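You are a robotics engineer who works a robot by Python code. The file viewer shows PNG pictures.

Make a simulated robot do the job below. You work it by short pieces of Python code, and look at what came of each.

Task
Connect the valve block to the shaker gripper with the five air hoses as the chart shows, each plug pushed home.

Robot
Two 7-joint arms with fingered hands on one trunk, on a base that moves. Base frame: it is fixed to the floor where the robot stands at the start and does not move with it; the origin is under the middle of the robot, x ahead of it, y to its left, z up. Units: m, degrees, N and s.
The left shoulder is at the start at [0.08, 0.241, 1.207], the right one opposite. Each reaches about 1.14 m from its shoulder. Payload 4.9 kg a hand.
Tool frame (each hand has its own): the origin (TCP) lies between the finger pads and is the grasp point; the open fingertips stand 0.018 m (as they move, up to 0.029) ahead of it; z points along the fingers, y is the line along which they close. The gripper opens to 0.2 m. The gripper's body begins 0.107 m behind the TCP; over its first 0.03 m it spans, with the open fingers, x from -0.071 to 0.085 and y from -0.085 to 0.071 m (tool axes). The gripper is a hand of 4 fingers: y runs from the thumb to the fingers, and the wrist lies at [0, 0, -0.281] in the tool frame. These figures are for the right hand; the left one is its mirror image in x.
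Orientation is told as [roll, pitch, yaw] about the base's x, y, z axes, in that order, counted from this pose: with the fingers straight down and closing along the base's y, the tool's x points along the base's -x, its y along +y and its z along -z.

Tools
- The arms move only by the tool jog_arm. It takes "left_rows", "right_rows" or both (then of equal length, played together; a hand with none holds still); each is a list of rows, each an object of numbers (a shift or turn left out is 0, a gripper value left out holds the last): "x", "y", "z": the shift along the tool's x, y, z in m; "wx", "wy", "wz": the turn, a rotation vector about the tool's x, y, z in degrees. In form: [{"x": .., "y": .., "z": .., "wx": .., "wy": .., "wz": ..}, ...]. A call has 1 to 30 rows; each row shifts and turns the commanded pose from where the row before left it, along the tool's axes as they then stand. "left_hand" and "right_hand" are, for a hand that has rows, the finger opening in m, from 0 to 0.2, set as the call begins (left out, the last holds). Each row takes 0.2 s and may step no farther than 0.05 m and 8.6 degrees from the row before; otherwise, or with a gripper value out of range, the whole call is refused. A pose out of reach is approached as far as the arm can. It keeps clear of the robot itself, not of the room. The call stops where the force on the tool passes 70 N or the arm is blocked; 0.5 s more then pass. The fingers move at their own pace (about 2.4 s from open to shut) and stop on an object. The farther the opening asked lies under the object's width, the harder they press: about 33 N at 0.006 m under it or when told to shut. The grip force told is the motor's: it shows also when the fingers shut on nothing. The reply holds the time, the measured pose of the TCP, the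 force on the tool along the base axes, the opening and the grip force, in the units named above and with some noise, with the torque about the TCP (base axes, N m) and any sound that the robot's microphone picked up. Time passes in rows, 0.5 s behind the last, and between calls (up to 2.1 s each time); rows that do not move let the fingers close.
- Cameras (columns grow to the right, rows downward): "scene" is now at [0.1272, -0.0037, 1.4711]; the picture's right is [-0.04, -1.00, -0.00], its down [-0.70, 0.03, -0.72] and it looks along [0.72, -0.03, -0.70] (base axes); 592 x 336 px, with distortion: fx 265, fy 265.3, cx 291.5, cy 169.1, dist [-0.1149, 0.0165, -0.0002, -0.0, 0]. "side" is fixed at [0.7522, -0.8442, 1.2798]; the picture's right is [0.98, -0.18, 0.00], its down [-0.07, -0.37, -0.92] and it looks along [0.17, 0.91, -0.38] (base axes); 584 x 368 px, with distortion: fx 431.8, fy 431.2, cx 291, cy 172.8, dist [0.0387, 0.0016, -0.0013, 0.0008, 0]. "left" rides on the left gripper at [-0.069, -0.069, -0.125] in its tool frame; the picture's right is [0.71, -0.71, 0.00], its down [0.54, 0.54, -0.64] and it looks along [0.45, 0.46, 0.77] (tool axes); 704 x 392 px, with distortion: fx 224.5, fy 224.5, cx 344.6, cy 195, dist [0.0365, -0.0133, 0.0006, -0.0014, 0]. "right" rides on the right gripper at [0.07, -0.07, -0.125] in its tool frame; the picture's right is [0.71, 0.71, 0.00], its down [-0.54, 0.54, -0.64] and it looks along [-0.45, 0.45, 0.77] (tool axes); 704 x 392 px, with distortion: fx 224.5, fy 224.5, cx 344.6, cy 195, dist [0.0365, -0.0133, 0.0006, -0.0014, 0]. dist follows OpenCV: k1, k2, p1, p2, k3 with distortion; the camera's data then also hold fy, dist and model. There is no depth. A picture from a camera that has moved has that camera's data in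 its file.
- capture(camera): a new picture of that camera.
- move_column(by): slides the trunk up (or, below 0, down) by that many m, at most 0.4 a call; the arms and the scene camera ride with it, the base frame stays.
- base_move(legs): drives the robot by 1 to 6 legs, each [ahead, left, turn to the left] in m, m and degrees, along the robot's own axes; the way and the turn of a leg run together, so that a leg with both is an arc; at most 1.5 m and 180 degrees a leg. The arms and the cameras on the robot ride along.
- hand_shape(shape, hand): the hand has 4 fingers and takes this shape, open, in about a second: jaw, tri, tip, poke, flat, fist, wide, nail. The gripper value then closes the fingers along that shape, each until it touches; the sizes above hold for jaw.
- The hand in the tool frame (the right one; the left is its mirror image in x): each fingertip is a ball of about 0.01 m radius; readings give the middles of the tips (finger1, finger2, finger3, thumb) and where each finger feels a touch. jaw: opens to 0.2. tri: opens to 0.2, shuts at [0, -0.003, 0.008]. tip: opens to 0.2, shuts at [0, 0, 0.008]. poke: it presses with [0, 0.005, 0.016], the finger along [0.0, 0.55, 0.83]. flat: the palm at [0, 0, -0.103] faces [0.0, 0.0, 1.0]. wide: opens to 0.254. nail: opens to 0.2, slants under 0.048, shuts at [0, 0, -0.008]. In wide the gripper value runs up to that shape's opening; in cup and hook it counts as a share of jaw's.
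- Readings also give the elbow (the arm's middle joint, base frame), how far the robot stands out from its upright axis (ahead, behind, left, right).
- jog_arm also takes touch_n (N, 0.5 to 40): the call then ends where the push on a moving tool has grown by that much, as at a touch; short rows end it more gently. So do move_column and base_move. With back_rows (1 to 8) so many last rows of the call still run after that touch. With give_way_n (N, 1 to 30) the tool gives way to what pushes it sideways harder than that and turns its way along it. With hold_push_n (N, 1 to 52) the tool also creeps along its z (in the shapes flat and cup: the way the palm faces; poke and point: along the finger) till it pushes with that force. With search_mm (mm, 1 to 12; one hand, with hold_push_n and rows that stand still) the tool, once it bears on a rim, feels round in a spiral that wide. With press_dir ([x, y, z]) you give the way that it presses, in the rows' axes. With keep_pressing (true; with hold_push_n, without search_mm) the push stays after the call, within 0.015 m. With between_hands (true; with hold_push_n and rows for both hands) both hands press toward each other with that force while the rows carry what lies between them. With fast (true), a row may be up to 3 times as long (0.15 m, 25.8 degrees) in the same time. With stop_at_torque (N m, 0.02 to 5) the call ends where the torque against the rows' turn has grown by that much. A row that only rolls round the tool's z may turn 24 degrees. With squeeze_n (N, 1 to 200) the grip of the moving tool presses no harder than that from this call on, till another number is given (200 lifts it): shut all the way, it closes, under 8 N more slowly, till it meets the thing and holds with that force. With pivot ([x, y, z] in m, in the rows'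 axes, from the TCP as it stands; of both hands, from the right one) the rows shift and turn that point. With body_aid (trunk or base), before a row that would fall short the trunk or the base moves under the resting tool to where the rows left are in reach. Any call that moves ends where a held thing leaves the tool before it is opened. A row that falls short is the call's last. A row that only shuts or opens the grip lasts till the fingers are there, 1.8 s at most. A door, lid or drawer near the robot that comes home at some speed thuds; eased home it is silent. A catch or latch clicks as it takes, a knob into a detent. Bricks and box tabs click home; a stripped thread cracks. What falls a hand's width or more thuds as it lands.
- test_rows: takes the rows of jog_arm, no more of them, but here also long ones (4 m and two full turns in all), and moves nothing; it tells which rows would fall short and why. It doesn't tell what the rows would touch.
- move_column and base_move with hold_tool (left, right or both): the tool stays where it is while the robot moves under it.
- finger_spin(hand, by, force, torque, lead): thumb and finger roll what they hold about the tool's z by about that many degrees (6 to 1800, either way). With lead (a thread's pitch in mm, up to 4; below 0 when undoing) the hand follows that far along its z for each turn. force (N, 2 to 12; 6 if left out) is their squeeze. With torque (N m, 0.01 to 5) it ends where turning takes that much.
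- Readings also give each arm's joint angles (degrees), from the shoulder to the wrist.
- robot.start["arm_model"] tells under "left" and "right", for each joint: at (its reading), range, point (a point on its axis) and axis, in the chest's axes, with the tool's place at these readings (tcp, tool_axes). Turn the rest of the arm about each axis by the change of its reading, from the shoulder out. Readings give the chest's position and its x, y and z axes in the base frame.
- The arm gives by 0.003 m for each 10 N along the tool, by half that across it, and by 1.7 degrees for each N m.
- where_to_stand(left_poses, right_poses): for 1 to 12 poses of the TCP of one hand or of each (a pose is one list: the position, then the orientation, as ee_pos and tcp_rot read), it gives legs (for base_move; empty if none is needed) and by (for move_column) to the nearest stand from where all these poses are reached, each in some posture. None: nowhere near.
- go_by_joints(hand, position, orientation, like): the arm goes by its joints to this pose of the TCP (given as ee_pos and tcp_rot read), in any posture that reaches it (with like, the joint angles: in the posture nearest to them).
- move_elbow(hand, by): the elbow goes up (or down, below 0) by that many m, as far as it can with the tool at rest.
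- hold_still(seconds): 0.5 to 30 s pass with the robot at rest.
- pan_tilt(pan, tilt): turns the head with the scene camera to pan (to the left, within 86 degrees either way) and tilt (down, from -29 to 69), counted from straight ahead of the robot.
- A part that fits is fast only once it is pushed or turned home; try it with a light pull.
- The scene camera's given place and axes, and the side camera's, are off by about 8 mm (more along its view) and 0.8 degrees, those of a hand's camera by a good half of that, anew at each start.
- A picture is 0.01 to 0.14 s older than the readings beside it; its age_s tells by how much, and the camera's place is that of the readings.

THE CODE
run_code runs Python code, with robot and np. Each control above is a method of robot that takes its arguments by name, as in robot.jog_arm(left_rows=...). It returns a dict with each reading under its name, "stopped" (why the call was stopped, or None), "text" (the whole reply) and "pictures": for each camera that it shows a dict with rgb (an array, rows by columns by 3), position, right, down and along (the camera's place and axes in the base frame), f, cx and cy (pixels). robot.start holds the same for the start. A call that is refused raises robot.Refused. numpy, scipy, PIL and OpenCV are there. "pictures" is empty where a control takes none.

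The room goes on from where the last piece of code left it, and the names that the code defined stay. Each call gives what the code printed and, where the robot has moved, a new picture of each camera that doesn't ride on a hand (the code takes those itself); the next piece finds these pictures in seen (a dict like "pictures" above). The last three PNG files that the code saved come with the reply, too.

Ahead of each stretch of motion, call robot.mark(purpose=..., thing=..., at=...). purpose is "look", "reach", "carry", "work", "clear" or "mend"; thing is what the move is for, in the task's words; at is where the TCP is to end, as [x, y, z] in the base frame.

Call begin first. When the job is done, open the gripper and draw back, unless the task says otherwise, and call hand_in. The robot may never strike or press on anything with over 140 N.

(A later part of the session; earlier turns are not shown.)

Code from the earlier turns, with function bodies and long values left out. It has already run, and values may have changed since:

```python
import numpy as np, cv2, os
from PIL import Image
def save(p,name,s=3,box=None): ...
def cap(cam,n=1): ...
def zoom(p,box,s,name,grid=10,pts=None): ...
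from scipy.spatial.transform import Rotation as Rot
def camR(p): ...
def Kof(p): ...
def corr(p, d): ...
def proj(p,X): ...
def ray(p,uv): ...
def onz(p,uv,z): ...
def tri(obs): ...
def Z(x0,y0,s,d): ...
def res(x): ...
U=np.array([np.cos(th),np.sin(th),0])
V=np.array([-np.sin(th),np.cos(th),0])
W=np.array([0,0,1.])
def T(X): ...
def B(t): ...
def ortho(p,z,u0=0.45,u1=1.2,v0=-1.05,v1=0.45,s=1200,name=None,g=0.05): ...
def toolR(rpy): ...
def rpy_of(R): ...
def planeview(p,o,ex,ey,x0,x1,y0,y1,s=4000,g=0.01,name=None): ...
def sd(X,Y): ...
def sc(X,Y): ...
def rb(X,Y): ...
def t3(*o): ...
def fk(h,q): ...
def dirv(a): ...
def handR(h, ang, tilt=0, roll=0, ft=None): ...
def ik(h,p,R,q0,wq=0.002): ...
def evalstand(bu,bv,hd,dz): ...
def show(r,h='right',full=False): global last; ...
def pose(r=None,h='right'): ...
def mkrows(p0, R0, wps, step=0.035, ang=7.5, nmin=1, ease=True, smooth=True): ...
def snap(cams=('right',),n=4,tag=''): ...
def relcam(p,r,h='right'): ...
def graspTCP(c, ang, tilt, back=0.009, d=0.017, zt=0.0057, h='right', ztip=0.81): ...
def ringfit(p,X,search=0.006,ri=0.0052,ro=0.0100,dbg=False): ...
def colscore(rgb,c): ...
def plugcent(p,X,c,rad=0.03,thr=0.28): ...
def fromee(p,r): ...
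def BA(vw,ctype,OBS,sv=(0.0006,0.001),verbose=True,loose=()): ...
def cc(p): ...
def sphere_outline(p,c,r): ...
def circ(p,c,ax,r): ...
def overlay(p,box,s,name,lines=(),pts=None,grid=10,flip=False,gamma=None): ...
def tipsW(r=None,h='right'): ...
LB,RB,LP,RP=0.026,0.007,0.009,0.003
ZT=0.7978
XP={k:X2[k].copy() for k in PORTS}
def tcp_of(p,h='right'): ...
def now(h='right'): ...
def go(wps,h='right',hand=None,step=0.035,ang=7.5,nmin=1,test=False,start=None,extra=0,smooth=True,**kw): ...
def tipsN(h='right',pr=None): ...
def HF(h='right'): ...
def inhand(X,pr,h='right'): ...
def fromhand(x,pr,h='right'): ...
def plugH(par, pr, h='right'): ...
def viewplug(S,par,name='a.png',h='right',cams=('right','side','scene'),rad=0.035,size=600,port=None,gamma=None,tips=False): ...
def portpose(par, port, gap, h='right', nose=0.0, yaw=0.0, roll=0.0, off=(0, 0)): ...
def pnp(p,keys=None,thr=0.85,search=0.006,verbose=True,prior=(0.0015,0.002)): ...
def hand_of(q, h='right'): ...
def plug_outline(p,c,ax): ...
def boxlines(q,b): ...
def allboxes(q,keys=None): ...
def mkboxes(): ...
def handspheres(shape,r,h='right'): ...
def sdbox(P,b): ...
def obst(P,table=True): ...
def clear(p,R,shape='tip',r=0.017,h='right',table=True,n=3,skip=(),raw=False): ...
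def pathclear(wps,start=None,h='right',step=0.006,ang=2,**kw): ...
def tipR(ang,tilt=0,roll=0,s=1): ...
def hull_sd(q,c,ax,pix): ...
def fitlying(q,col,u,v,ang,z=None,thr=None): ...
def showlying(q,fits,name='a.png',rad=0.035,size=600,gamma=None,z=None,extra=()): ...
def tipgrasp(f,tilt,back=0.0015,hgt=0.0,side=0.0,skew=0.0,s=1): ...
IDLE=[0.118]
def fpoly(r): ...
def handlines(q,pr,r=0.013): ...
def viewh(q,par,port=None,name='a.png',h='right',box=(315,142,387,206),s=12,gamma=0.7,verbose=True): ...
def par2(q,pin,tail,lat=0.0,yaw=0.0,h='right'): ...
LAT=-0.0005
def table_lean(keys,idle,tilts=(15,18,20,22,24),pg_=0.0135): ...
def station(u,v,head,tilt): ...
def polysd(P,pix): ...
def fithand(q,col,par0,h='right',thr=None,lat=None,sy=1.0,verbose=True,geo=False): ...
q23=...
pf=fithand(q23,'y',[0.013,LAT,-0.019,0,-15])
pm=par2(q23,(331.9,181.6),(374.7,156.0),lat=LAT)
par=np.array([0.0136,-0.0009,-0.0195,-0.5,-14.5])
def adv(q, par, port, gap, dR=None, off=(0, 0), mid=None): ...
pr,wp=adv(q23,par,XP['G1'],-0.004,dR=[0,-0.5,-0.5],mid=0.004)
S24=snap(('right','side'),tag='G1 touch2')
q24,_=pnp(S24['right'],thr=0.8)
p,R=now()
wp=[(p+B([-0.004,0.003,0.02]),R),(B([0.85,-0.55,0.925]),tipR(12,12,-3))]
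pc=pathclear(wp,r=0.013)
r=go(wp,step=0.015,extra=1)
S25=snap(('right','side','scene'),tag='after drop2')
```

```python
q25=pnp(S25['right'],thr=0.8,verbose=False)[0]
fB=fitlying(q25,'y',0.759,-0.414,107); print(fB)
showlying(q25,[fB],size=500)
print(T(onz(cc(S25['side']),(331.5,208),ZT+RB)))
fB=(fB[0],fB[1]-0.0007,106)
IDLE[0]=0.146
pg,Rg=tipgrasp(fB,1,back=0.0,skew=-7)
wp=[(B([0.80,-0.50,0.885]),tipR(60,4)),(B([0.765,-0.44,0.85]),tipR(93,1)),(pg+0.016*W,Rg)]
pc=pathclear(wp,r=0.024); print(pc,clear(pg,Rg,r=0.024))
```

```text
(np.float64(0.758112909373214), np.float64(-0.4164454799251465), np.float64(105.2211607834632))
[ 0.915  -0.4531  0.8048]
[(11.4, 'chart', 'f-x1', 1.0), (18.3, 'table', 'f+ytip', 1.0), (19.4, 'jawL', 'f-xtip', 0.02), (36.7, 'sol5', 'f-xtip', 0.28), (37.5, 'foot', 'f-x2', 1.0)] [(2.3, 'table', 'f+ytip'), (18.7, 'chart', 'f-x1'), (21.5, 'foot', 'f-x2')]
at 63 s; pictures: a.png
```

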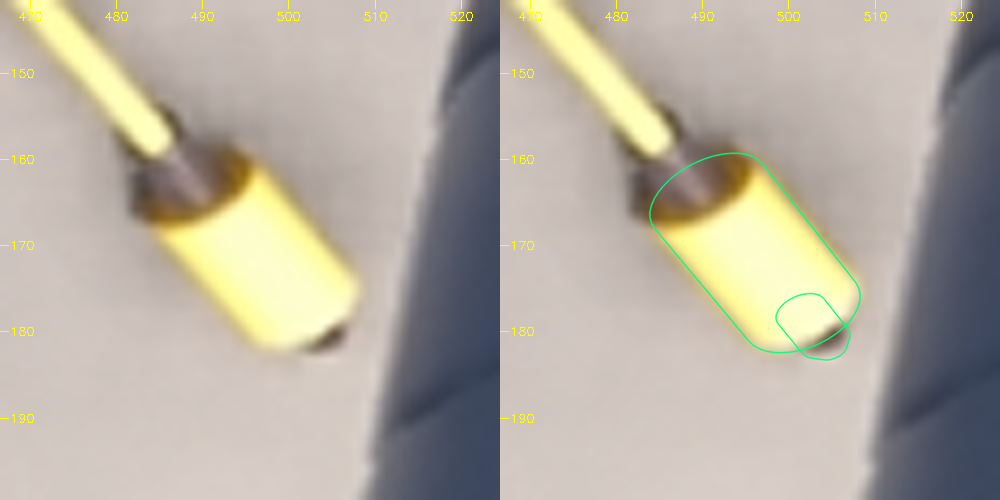

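```python
robot.mark(purpose='reach',thing='yellow air hose plug',at=list(pg))
r=go(wp,hand=0.026,step=0.025,extra=1); print(r['right_fingertips'])
def refine_and_down(col,f,tilt=1,skew=0,back=0.0,side=0.0,bias=0.0007,fit=True,name='a.png'):
    S=snap(('right',),tag='above '+col); q=cc(S['right']); pr=hand_of(q)
    f2=fitlying(q,col,*f) if fit else f
    if fit: f2=(f2[0]-bias*np.cos(np.radians(f2[2])),f2[1]-bias*np.sin(np.radians(f2[2])),f2[2])
    print('fit',np.round(f2,4),'moved mm',np.round((np.array(f2[:2])-f[:2])*1000,1))
    showlying(q,[f2],rad=0.04,size=600,name=name)
    return q,pr,f2
q,pr,f2=refine_and_down('y',fB)
```

```text
t 66.1 stop None | T [ 0.7608 -0.4158  0.8351] rpy [0.2, -0.9, 127.4] F [ 0.4  0.7 -1. ] M [0.   0.02 0.  ] open 0.0248 grip 0.1 q [34.7, 75.7, -103.1, 108.3, 72.4, -81.5, -112.4] elb [ 0.62 -0.81  1.18] {"right joints allow a turn about the tool's z of": [300.0, -60.0]}
 settled [ 0.7591 -0.4159  0.8372] err [1.  1.3 2.9] [ 0.01  0.16 -0.02]
[[0.1457, -0.0003, -0.0133], [-0.0003, 0.0219, 0.008], [-0.1457, -0.0002, -0.0132], [-0.0002, -0.0223, 0.0085]]
fit [  0.7582  -0.4165 110.4283] moved mm [0.  0.6]
at 66 s; pictures: scene, side, a.png
```

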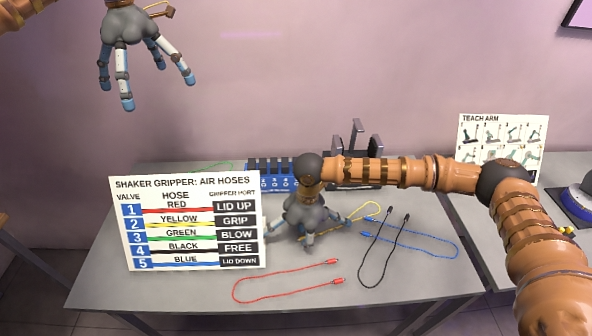

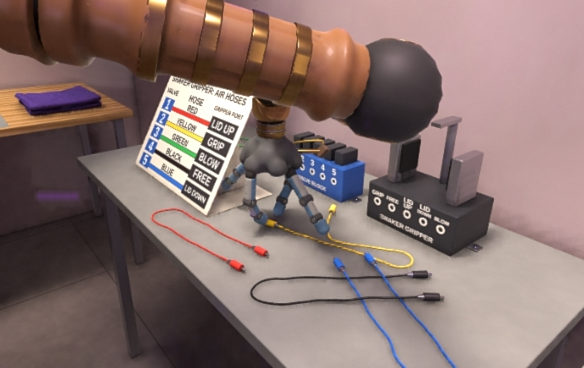

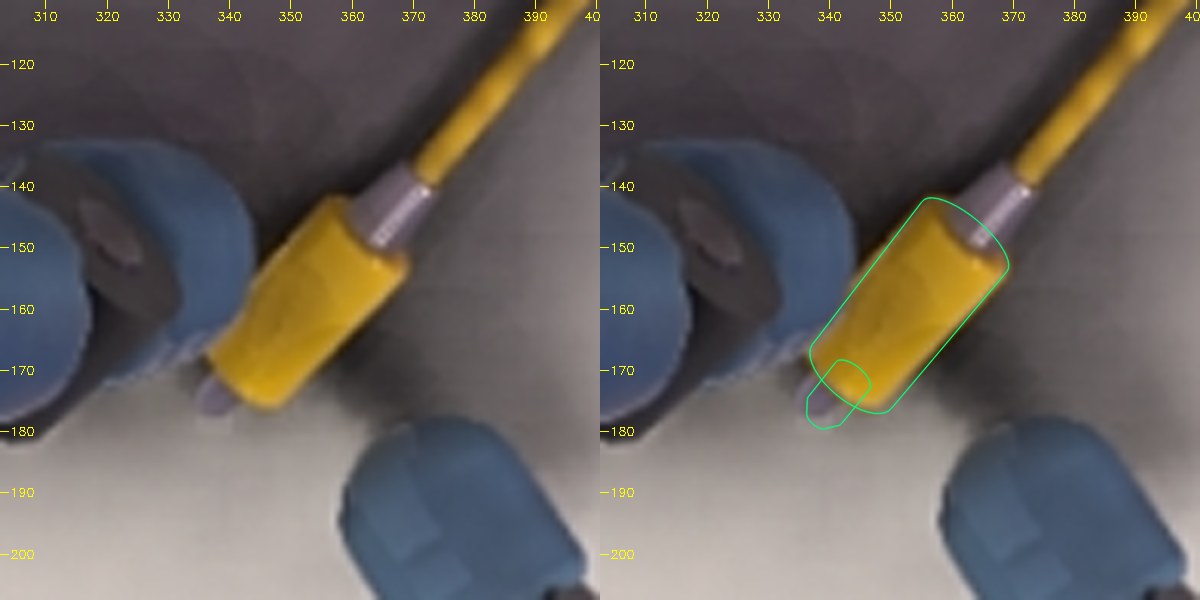

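```python
def down_pinch(f,pr,tilt=1,skew=0,back=0.0,side=0.0,sq=6,aim=0.007):
    pg,Rg=tipgrasp(f,tilt,back=back,skew=skew,side=side)
    r=go([(pg+0.005*W,Rg),(pg-0.004*W,Rg)],start=pr,step=0.005,touch_n=3,smooth=False)
    Sa=snap(('right',),n=2,tag='down')
    r=robot.jog_arm(right_rows=[dict(x=0.0)]*5,right_hand=aim,squeeze_n=sq,hold_push_n=3); show(r); print(r['right_fingertips'])
    Sb=snap(('right',),tag='pinched')
    return cc(Sa['right']),cc(Sb['right'])
qa,qb=down_pinch((0.7586,-0.417,107),pr,skew=-6)
Image.fromarray(np.hstack([overlay(q_,(315,142,387,206),12,None,[],grid=5,gamma=0.7) for q_ in (qa,qb)])).save('a.png')
```

```text
t 67.7 stop stopped in row 6 (right hand): the force on the tool changed by as much as was asked; the commanded pose now lies on the row's line, as far along as the tool got | T [ 0.7574 -0.4169  0.8185] rpy [-0.1, -0.9, 129.3] F [-0.1  0.5  0.8] M [-0.01  0.03  0.02] open 0.0261 grip 0.0 q [34.7, 75.2, -105.0, 108.0, 71.1, -80.0, -114.0] elb [ 0.62 -0.81  1.18] {"right joints allow a turn about the tool's z of": [310.0, -60.0], 'stopped in row 6 (right hand)': "the force on the tool changed by as much as was asked; the commanded pose now lies on the row's line, as far along as the tool got"}
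 settled [ 0.7563 -0.4182  0.8206] err [-2.3 -1.   6.3] [-0.13 -0.1  -0.17]
t 70.1 stop None | T [ 0.7582 -0.4183  0.8188] rpy [-0.2, -0.9, 129.3] F [-0.4 -1.2  3.2] M [-0.02  0.   -0.01] open 0.0117 grip 6.2 q [34.8, 75.1, -105.0, 107.8, 71.0, -79.9, -114.1] elb [ 0.62 -0.81  1.18] {'left_mean force': [0.04, 0.12, -0.09], 'right_mean force': [0.19, -0.46, 2.94], 'right_touch': [None, [-0.0014, 0.0061, 0.0098], None, [0.0007, -0.0068, 0.0099]], "right joints allow a turn about the tool's z of": [310.0, -60.0]}
[[0.1164, -0.0003, 0.0073], [-0.0002, 0.0136, 0.0077], [-0.1175, -0.0006, 0.0056], [0.0004, -0.0138, 0.0077]]
at 70 s; pictures: scene, side, a.png
```

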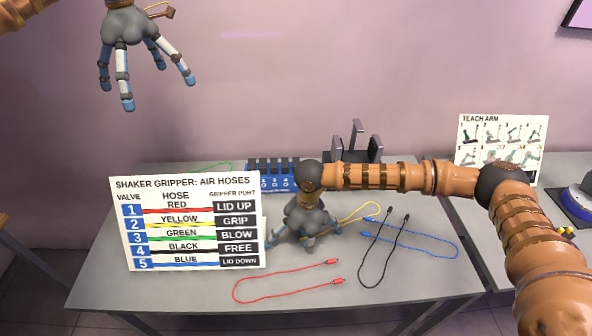

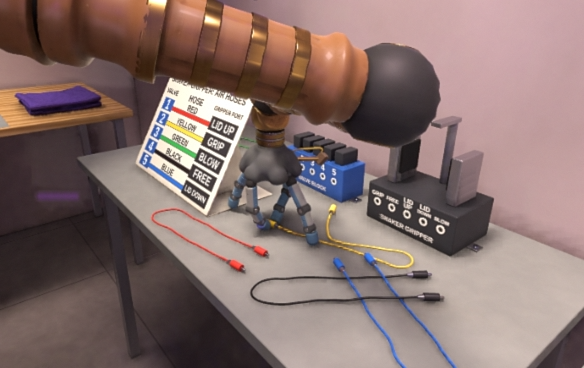

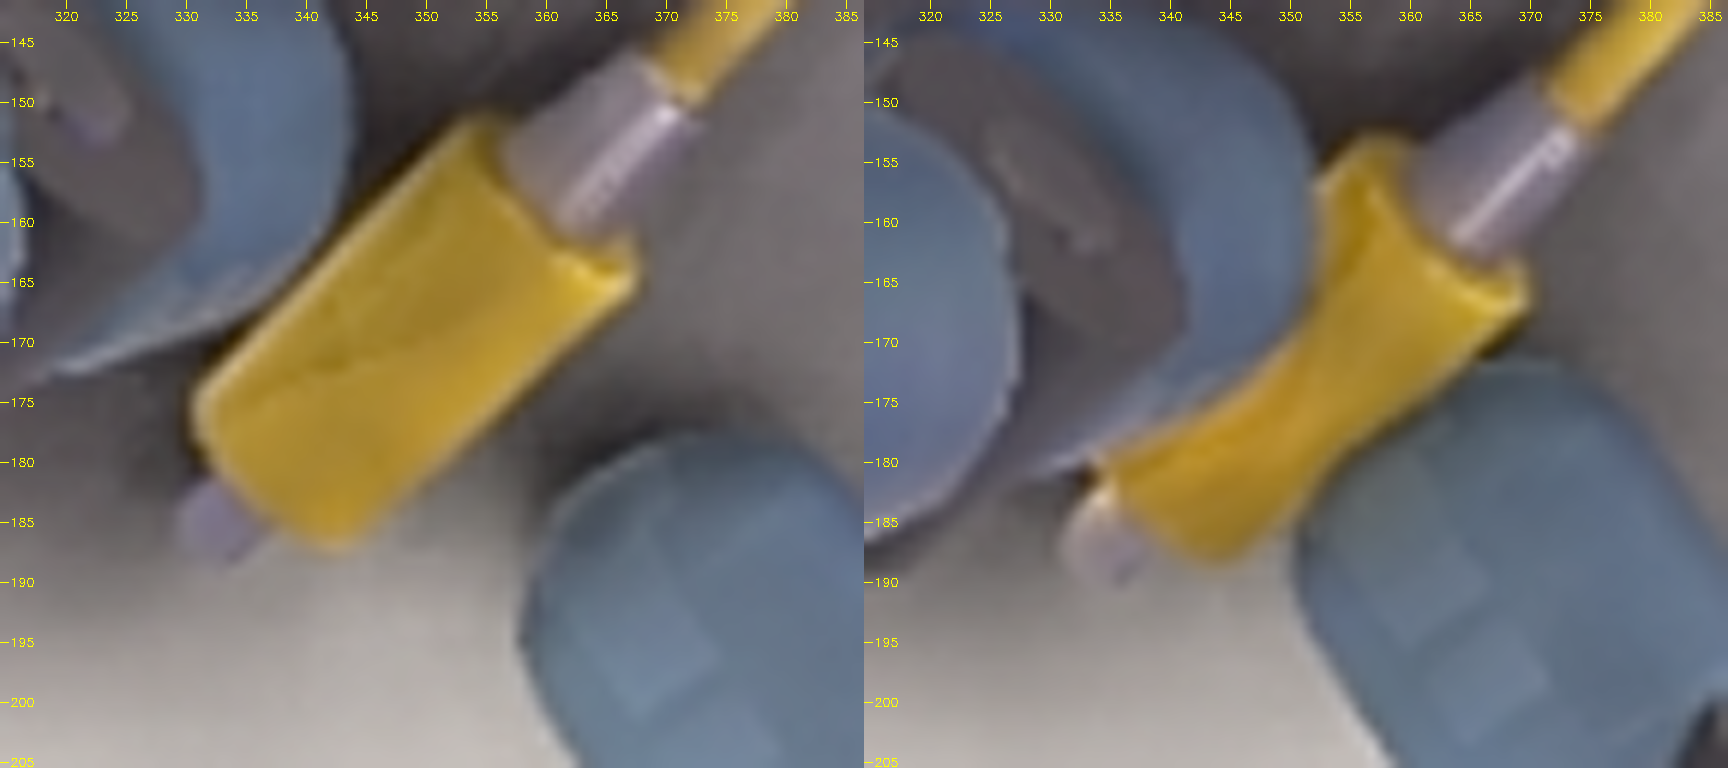

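```python
IDLE[0]=0.117
def station(u,v,head,tilt,roll,zax=0.0135,ZB=0.8868):
    R=tipR(head,tilt,roll); dn=Rot.from_rotvec(dirv(head)*np.radians(roll)).as_matrix()@(-W)
    return B([u,v,ZB+RB])-R@np.array([0,0,zax]),R,dn
ps,Rs,dn=station(0.978,-0.5212,4,23,-15)
print(clear(ps,Rs,r=0.0137,n=4),clear(ps+0.005*dn,Rs,r=0.0137,n=4))
p,R=now()
wp=[(p+B([0.004,-0.012,0.022]),tipR(97,1)),(B([0.80,-0.485,0.90]),tipR(60,9,-3)),(B([0.90,-0.52,0.935]),tipR(14,21,-12)),(ps-0.016*dn,Rs)]
pc=pathclear(wp,r=0.0137); print(pc)
robot.mark(purpose='carry',thing='yellow air hose plug',at=list(ps))
if min(x[0] for x in pc if x[1]!='table')>5:
    r=go(wp,step=0.024,extra=1); print(r['right_fingertips'])
    S26=snap(('right','side','scene'),tag='station above')
    q26,_=pnp(S26['right'],thr=0.8)
    par=np.array([0.013,LAT,-0.0145,0,-1])
    viewh(q26,par); overlay(q26,(200,20,500,260),6,'b.png',allboxes(q26,['base','jawL']),grid=20)
```

```text
[(3.5, 'base', 'f+ytip'), (11.8, 'jawL', 'thtip'), (24.0, 'padL', 'th1'), (31.3, 'sol5', 'f+y0')] [(-0.2, 'base', 'f+ytip'), (11.1, 'jawL', 'thtip'), (23.3, 'padL', 'th1'), (29.7, 'valve', 'f+y1')]
[(8.6, 'table', 'f+ytip', 0.02), (10.6, 'foot', 'f-xtip', 0.02), (14.1, 'jawL', 'thtip', 1.0), (18.0, 'base', 'f+ytip', 1.0), (24.0, 'chart', 'f-x1', 0.02)]
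t 73.9 stop stopped in row 17 (right hand): the held thing left the tool; the commanded pose is now the measured one | T [ 0.9493 -0.5186  0.9277] rpy [-14.8, -21.4, 40.7] F [-0.1 -0.4 -0.3] M [-0.    0.01  0.01] open 0.0108 grip 5.6 q [37.2, 73.5, -91.2, 100.7, 47.6, -90.5, -36.4] elb [ 0.61 -0.82  1.18] {"right joints allow a turn about the tool's z of": [260.0, -150.0], 'heard': 'thud', 'stopped in row 17 (right hand)': 'the held thing left the tool; the commanded pose is now the measured one'}
 settled [ 0.9482 -0.5183  0.9279] err [-24.   -4.1   6.7] [1.17 1.16 2.63]
[[0.1384, 0.0, -0.0064], [-0.0006, 0.0078, 0.0037], [-0.1381, -0.0001, -0.0068], [-0.0001, -0.0111, 0.0058]]
pnp [('V3', np.float64(0.83)), ('V4', np.float64(0.87)), ('V5', np.float64(0.9)), ('G1', np.float64(0.91)), ('G2', np.float64(0.9)), ('G3', np.float64(0.9))] shift [ 0.6 -0.9 -2.2] [ 0.07 -0.   -0.06] res [-0.05 -0.03  0.04 -0.    0.05 -0.03 -0.05  0.03 -0.03  0.01  0.04 -0.02]
at 74 s; pictures: scene, side, a.png, b.png
```

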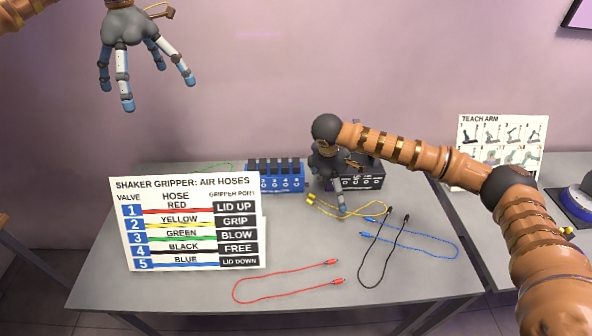

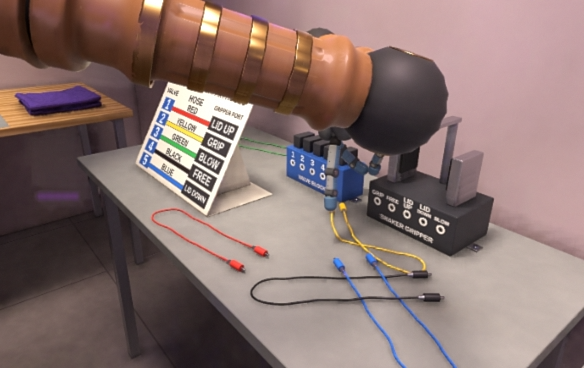

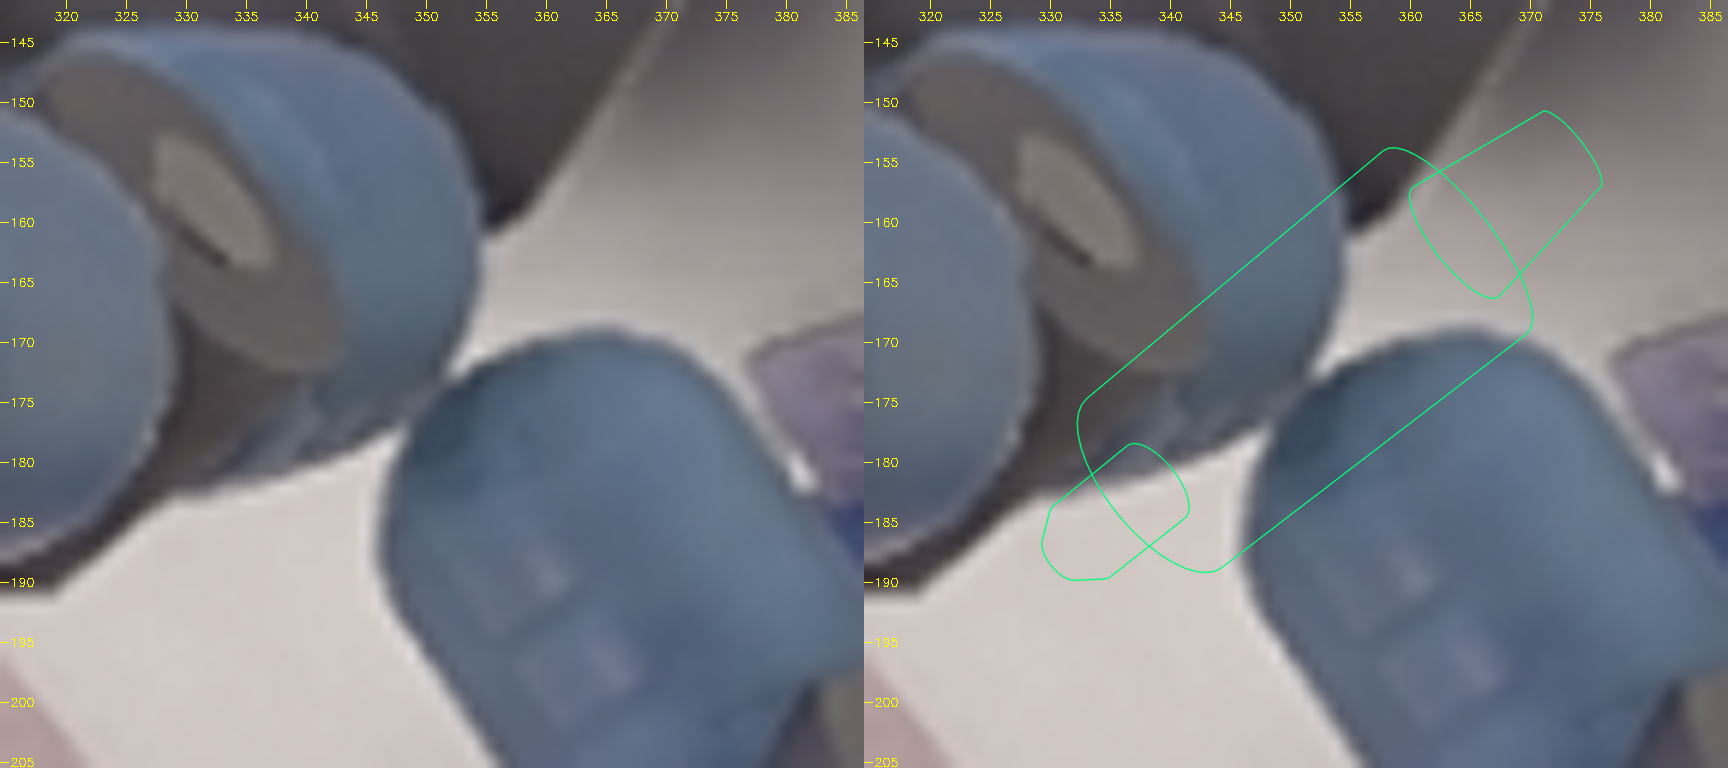

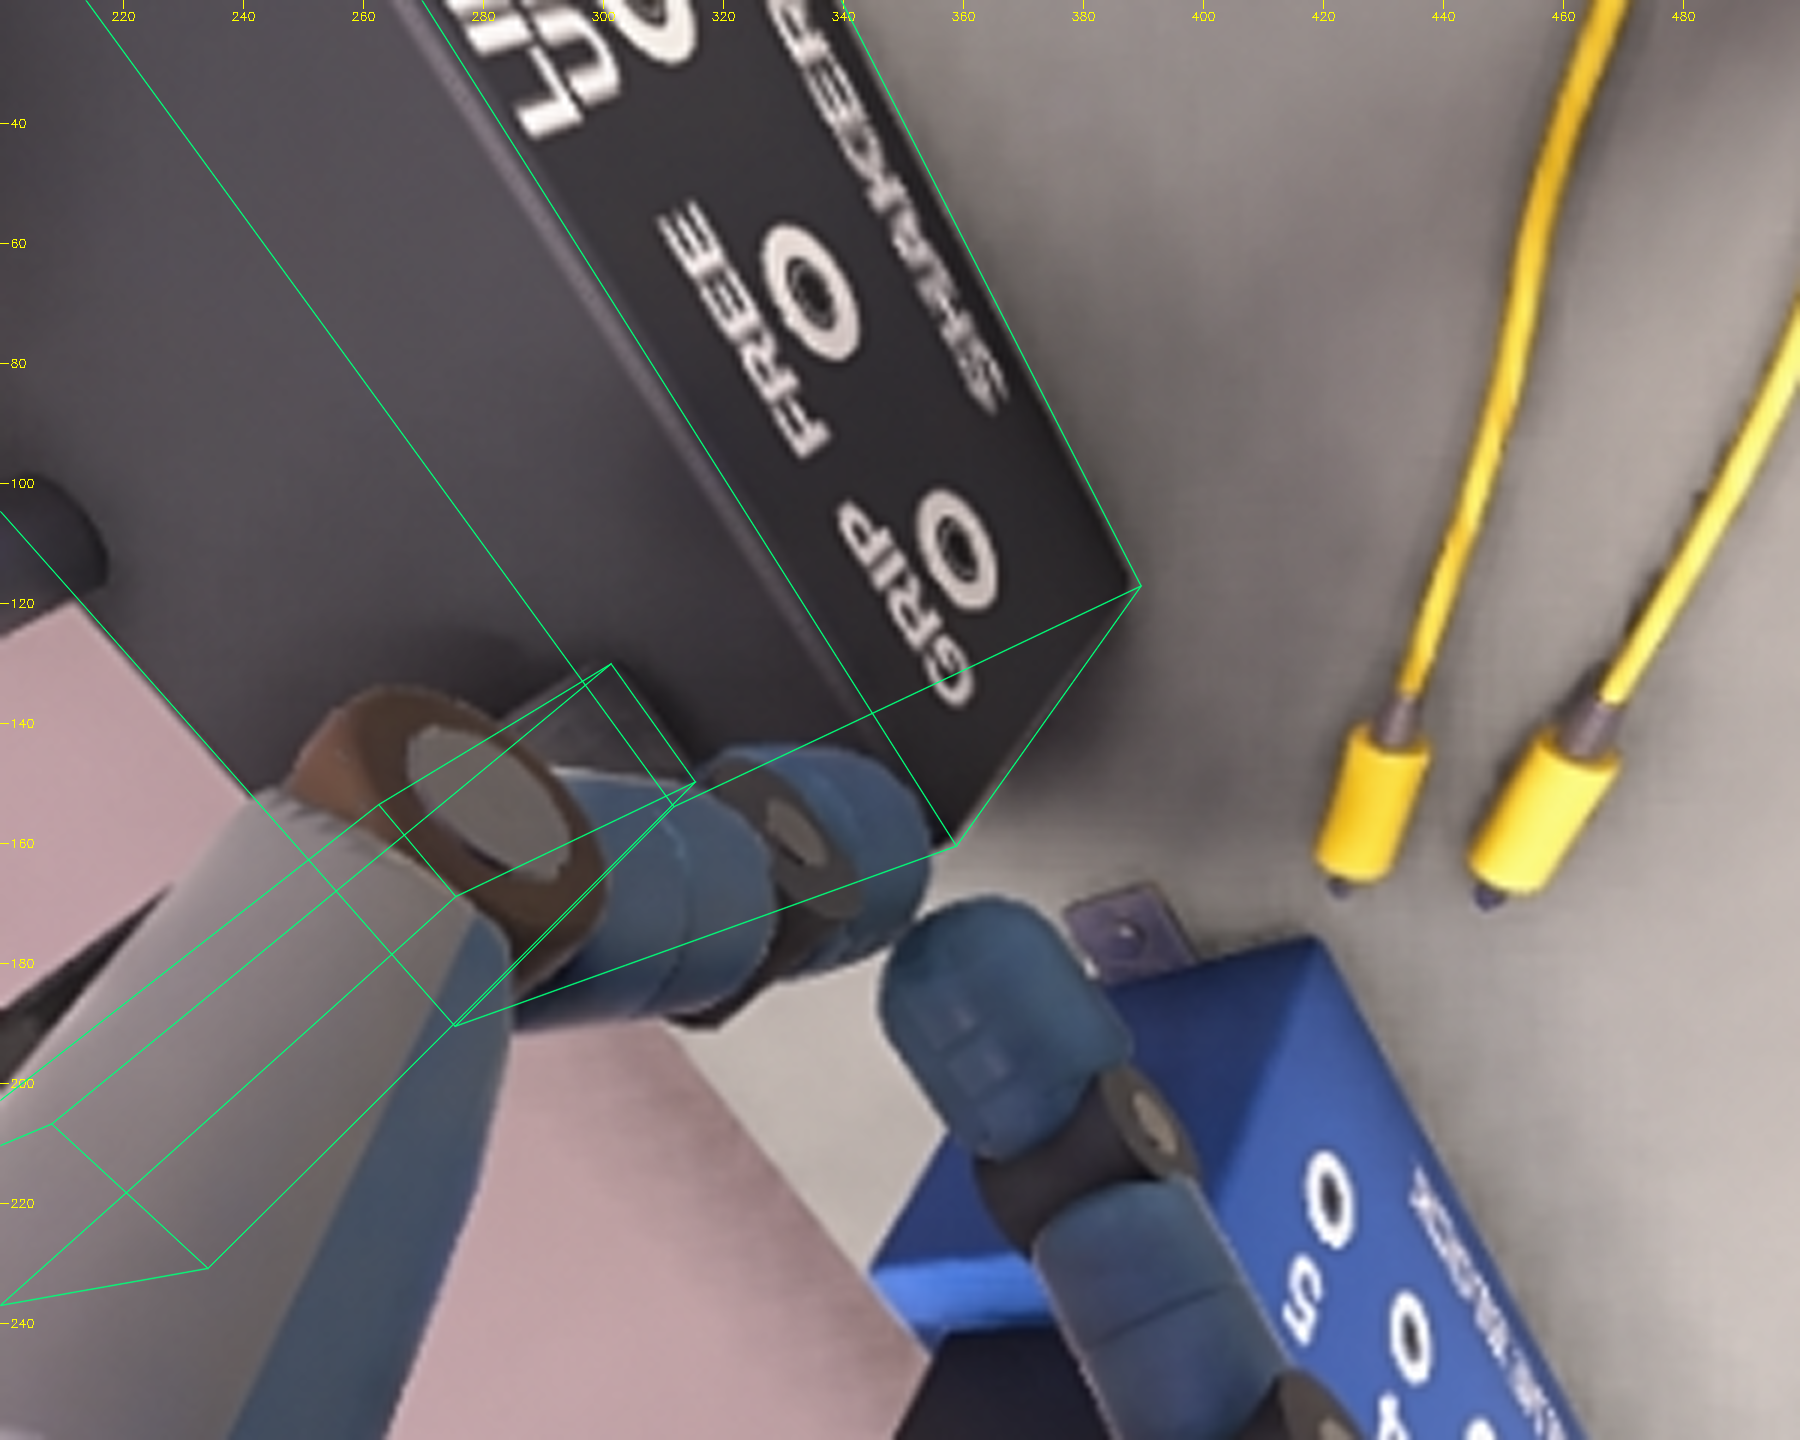

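```python
i1=ortho(q26,ZT+0.004,u0=0.72,u1=1.02,v0=-0.82,v1=-0.32,s=2400,g=0.02)
i2=ortho(cc(S26['side']),ZT+0.004,u0=0.72,u1=1.02,v0=-0.82,v1=-0.32,s=2400,g=0.02)
Image.fromarray(np.vstack([i1,i2])).save('a.png')
```

```text
at 74 s; pictures: a.png
```

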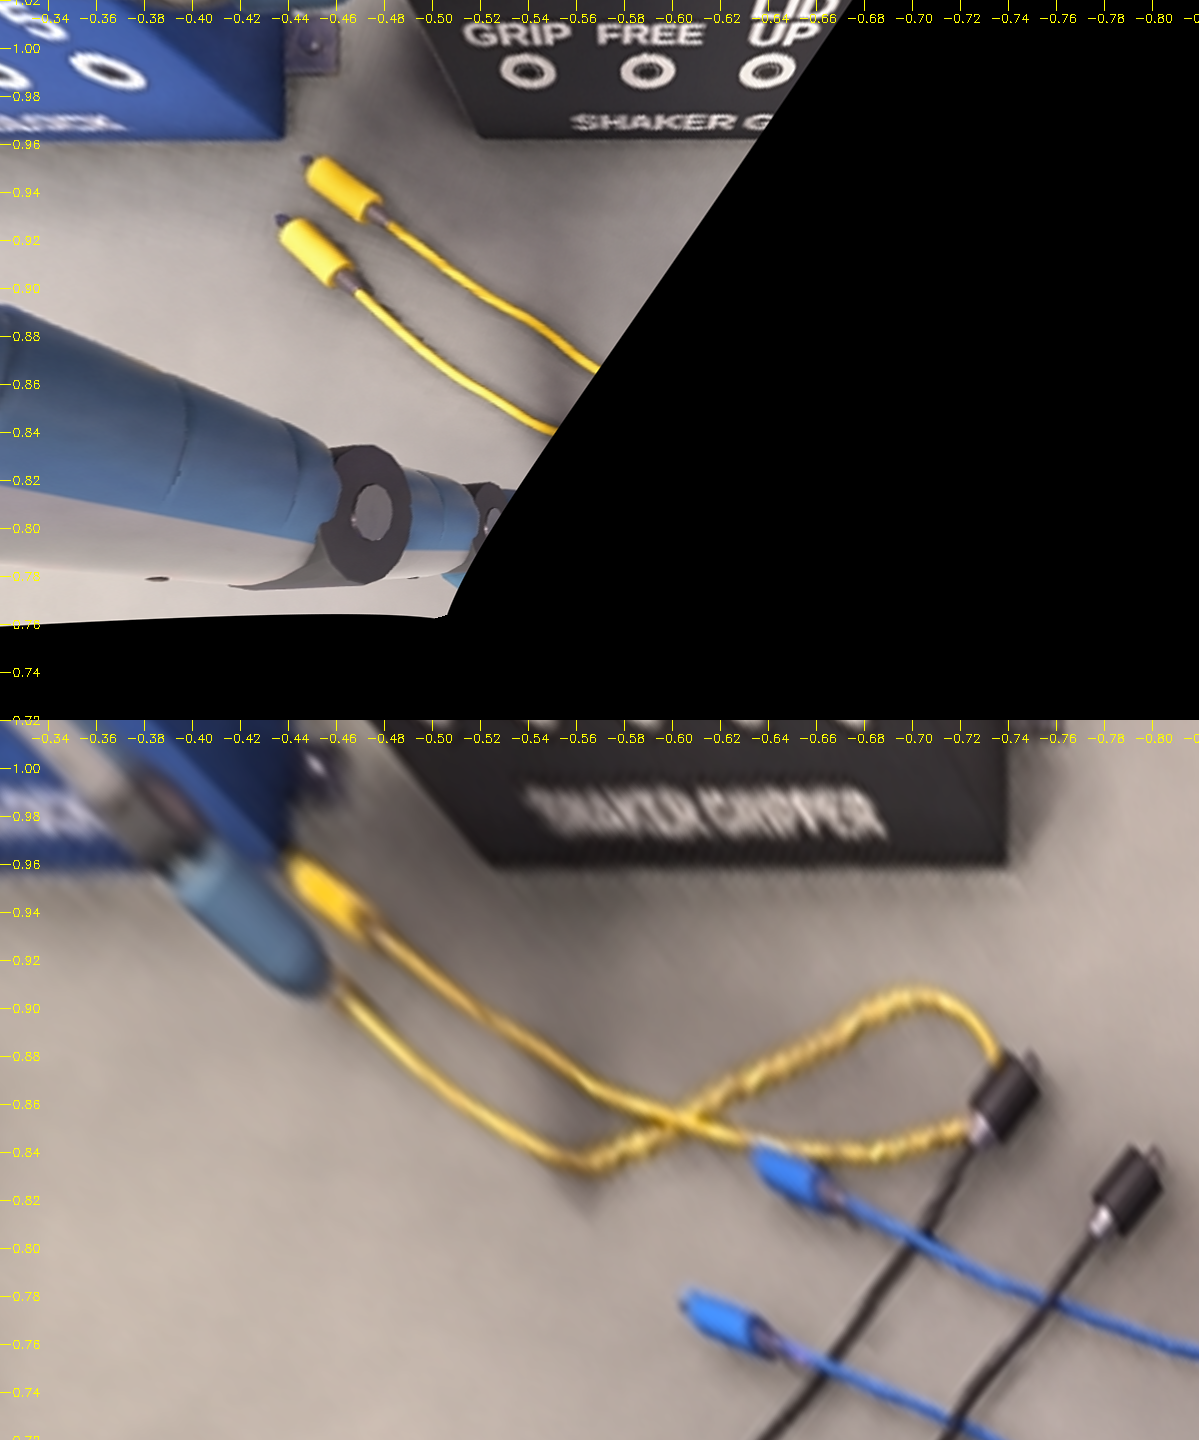

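```python
import inspect
P=snap(['scene','side','right'],3,'s41')
print(last['text'] if isinstance(last,dict) and 'text' in last else last)
```

```text
time_s: 73.9
left_ee_pos: [0.8254, 0.4236, 1.2794]
left_tcp_rot: [0.2, 0.1, 28.6]
left_force: [0.0, 0.1, 0.3]
left_moment: [0.06, -0.01, 0.0]
left_opening: 0.1999
left_gripper_force: 0.1
left_shape: jaw
left_fingertips: [[-0.1101, 0.0001, 0.0074], [-0.0005, 0.1102, 0.0073], [0.1102, -0.0002, 0.0078], [0.0007, -0.1093, 0.0078]]
left_joint angles: [46.0, 106.6, -77.8, 75.9, -76.5, 105.3, -56.6]
left_elbow: [0.4199, 0.4163, 1.4429]
right_ee_pos: [1.0817, -0.0047, 0.9277]
right_tcp_rot: [-14.8, -21.4, 40.7]
right_force: [0.1, -0.4, -0.3]
right_moment: [-0.01, 0.01, 0.01]
right_opening: 0.0108
right_gripper_force: 5.6
right_shape: tip
right_fingertips: [[0.1384, 0.0, -0.0064], [-0.0006, 0.0078, 0.0037], [-0.1381, -0.0001, -0.0068], [-0.0001, -0.0111, 0.0058]]
right_joint angles: [37.2, 73.5, -91.2, 100.7, 47.6, -90.5, -36.4]
right_elbow: [0.9302, -0.431, 1.182]
right joints allow a turn about the tool's z of: [260.0, -150.0]
trunk travel left (down, up): [-0.326, 0.514]
robot x, y, heading: [0.314, -0.2329, 28.6]
stands out: [0.921, 0.3, 0.598, 0.548]
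chest position: [0.3205, -0.2338, 1.3081]
chest axes: [[0.8779, 0.4788, -0.0046], [-0.4788, 0.8779, 0.0001], [0.0041, 0.0021, 1.0]]
head pan, tilt: [-2.1, 43.8]
heard: thud
stopped in row 17 (right hand): the held thing left the tool; the commanded pose is now the measured one
at 74 s; pictures: none, as the robot has not moved
```

```python
save(P['scene'],'a.png',2); save(P['side'],'b.png',2); save(P['right'],'c.png',2)
```

```text
at 74 s; pictures: a.png, b.png, c.png
```

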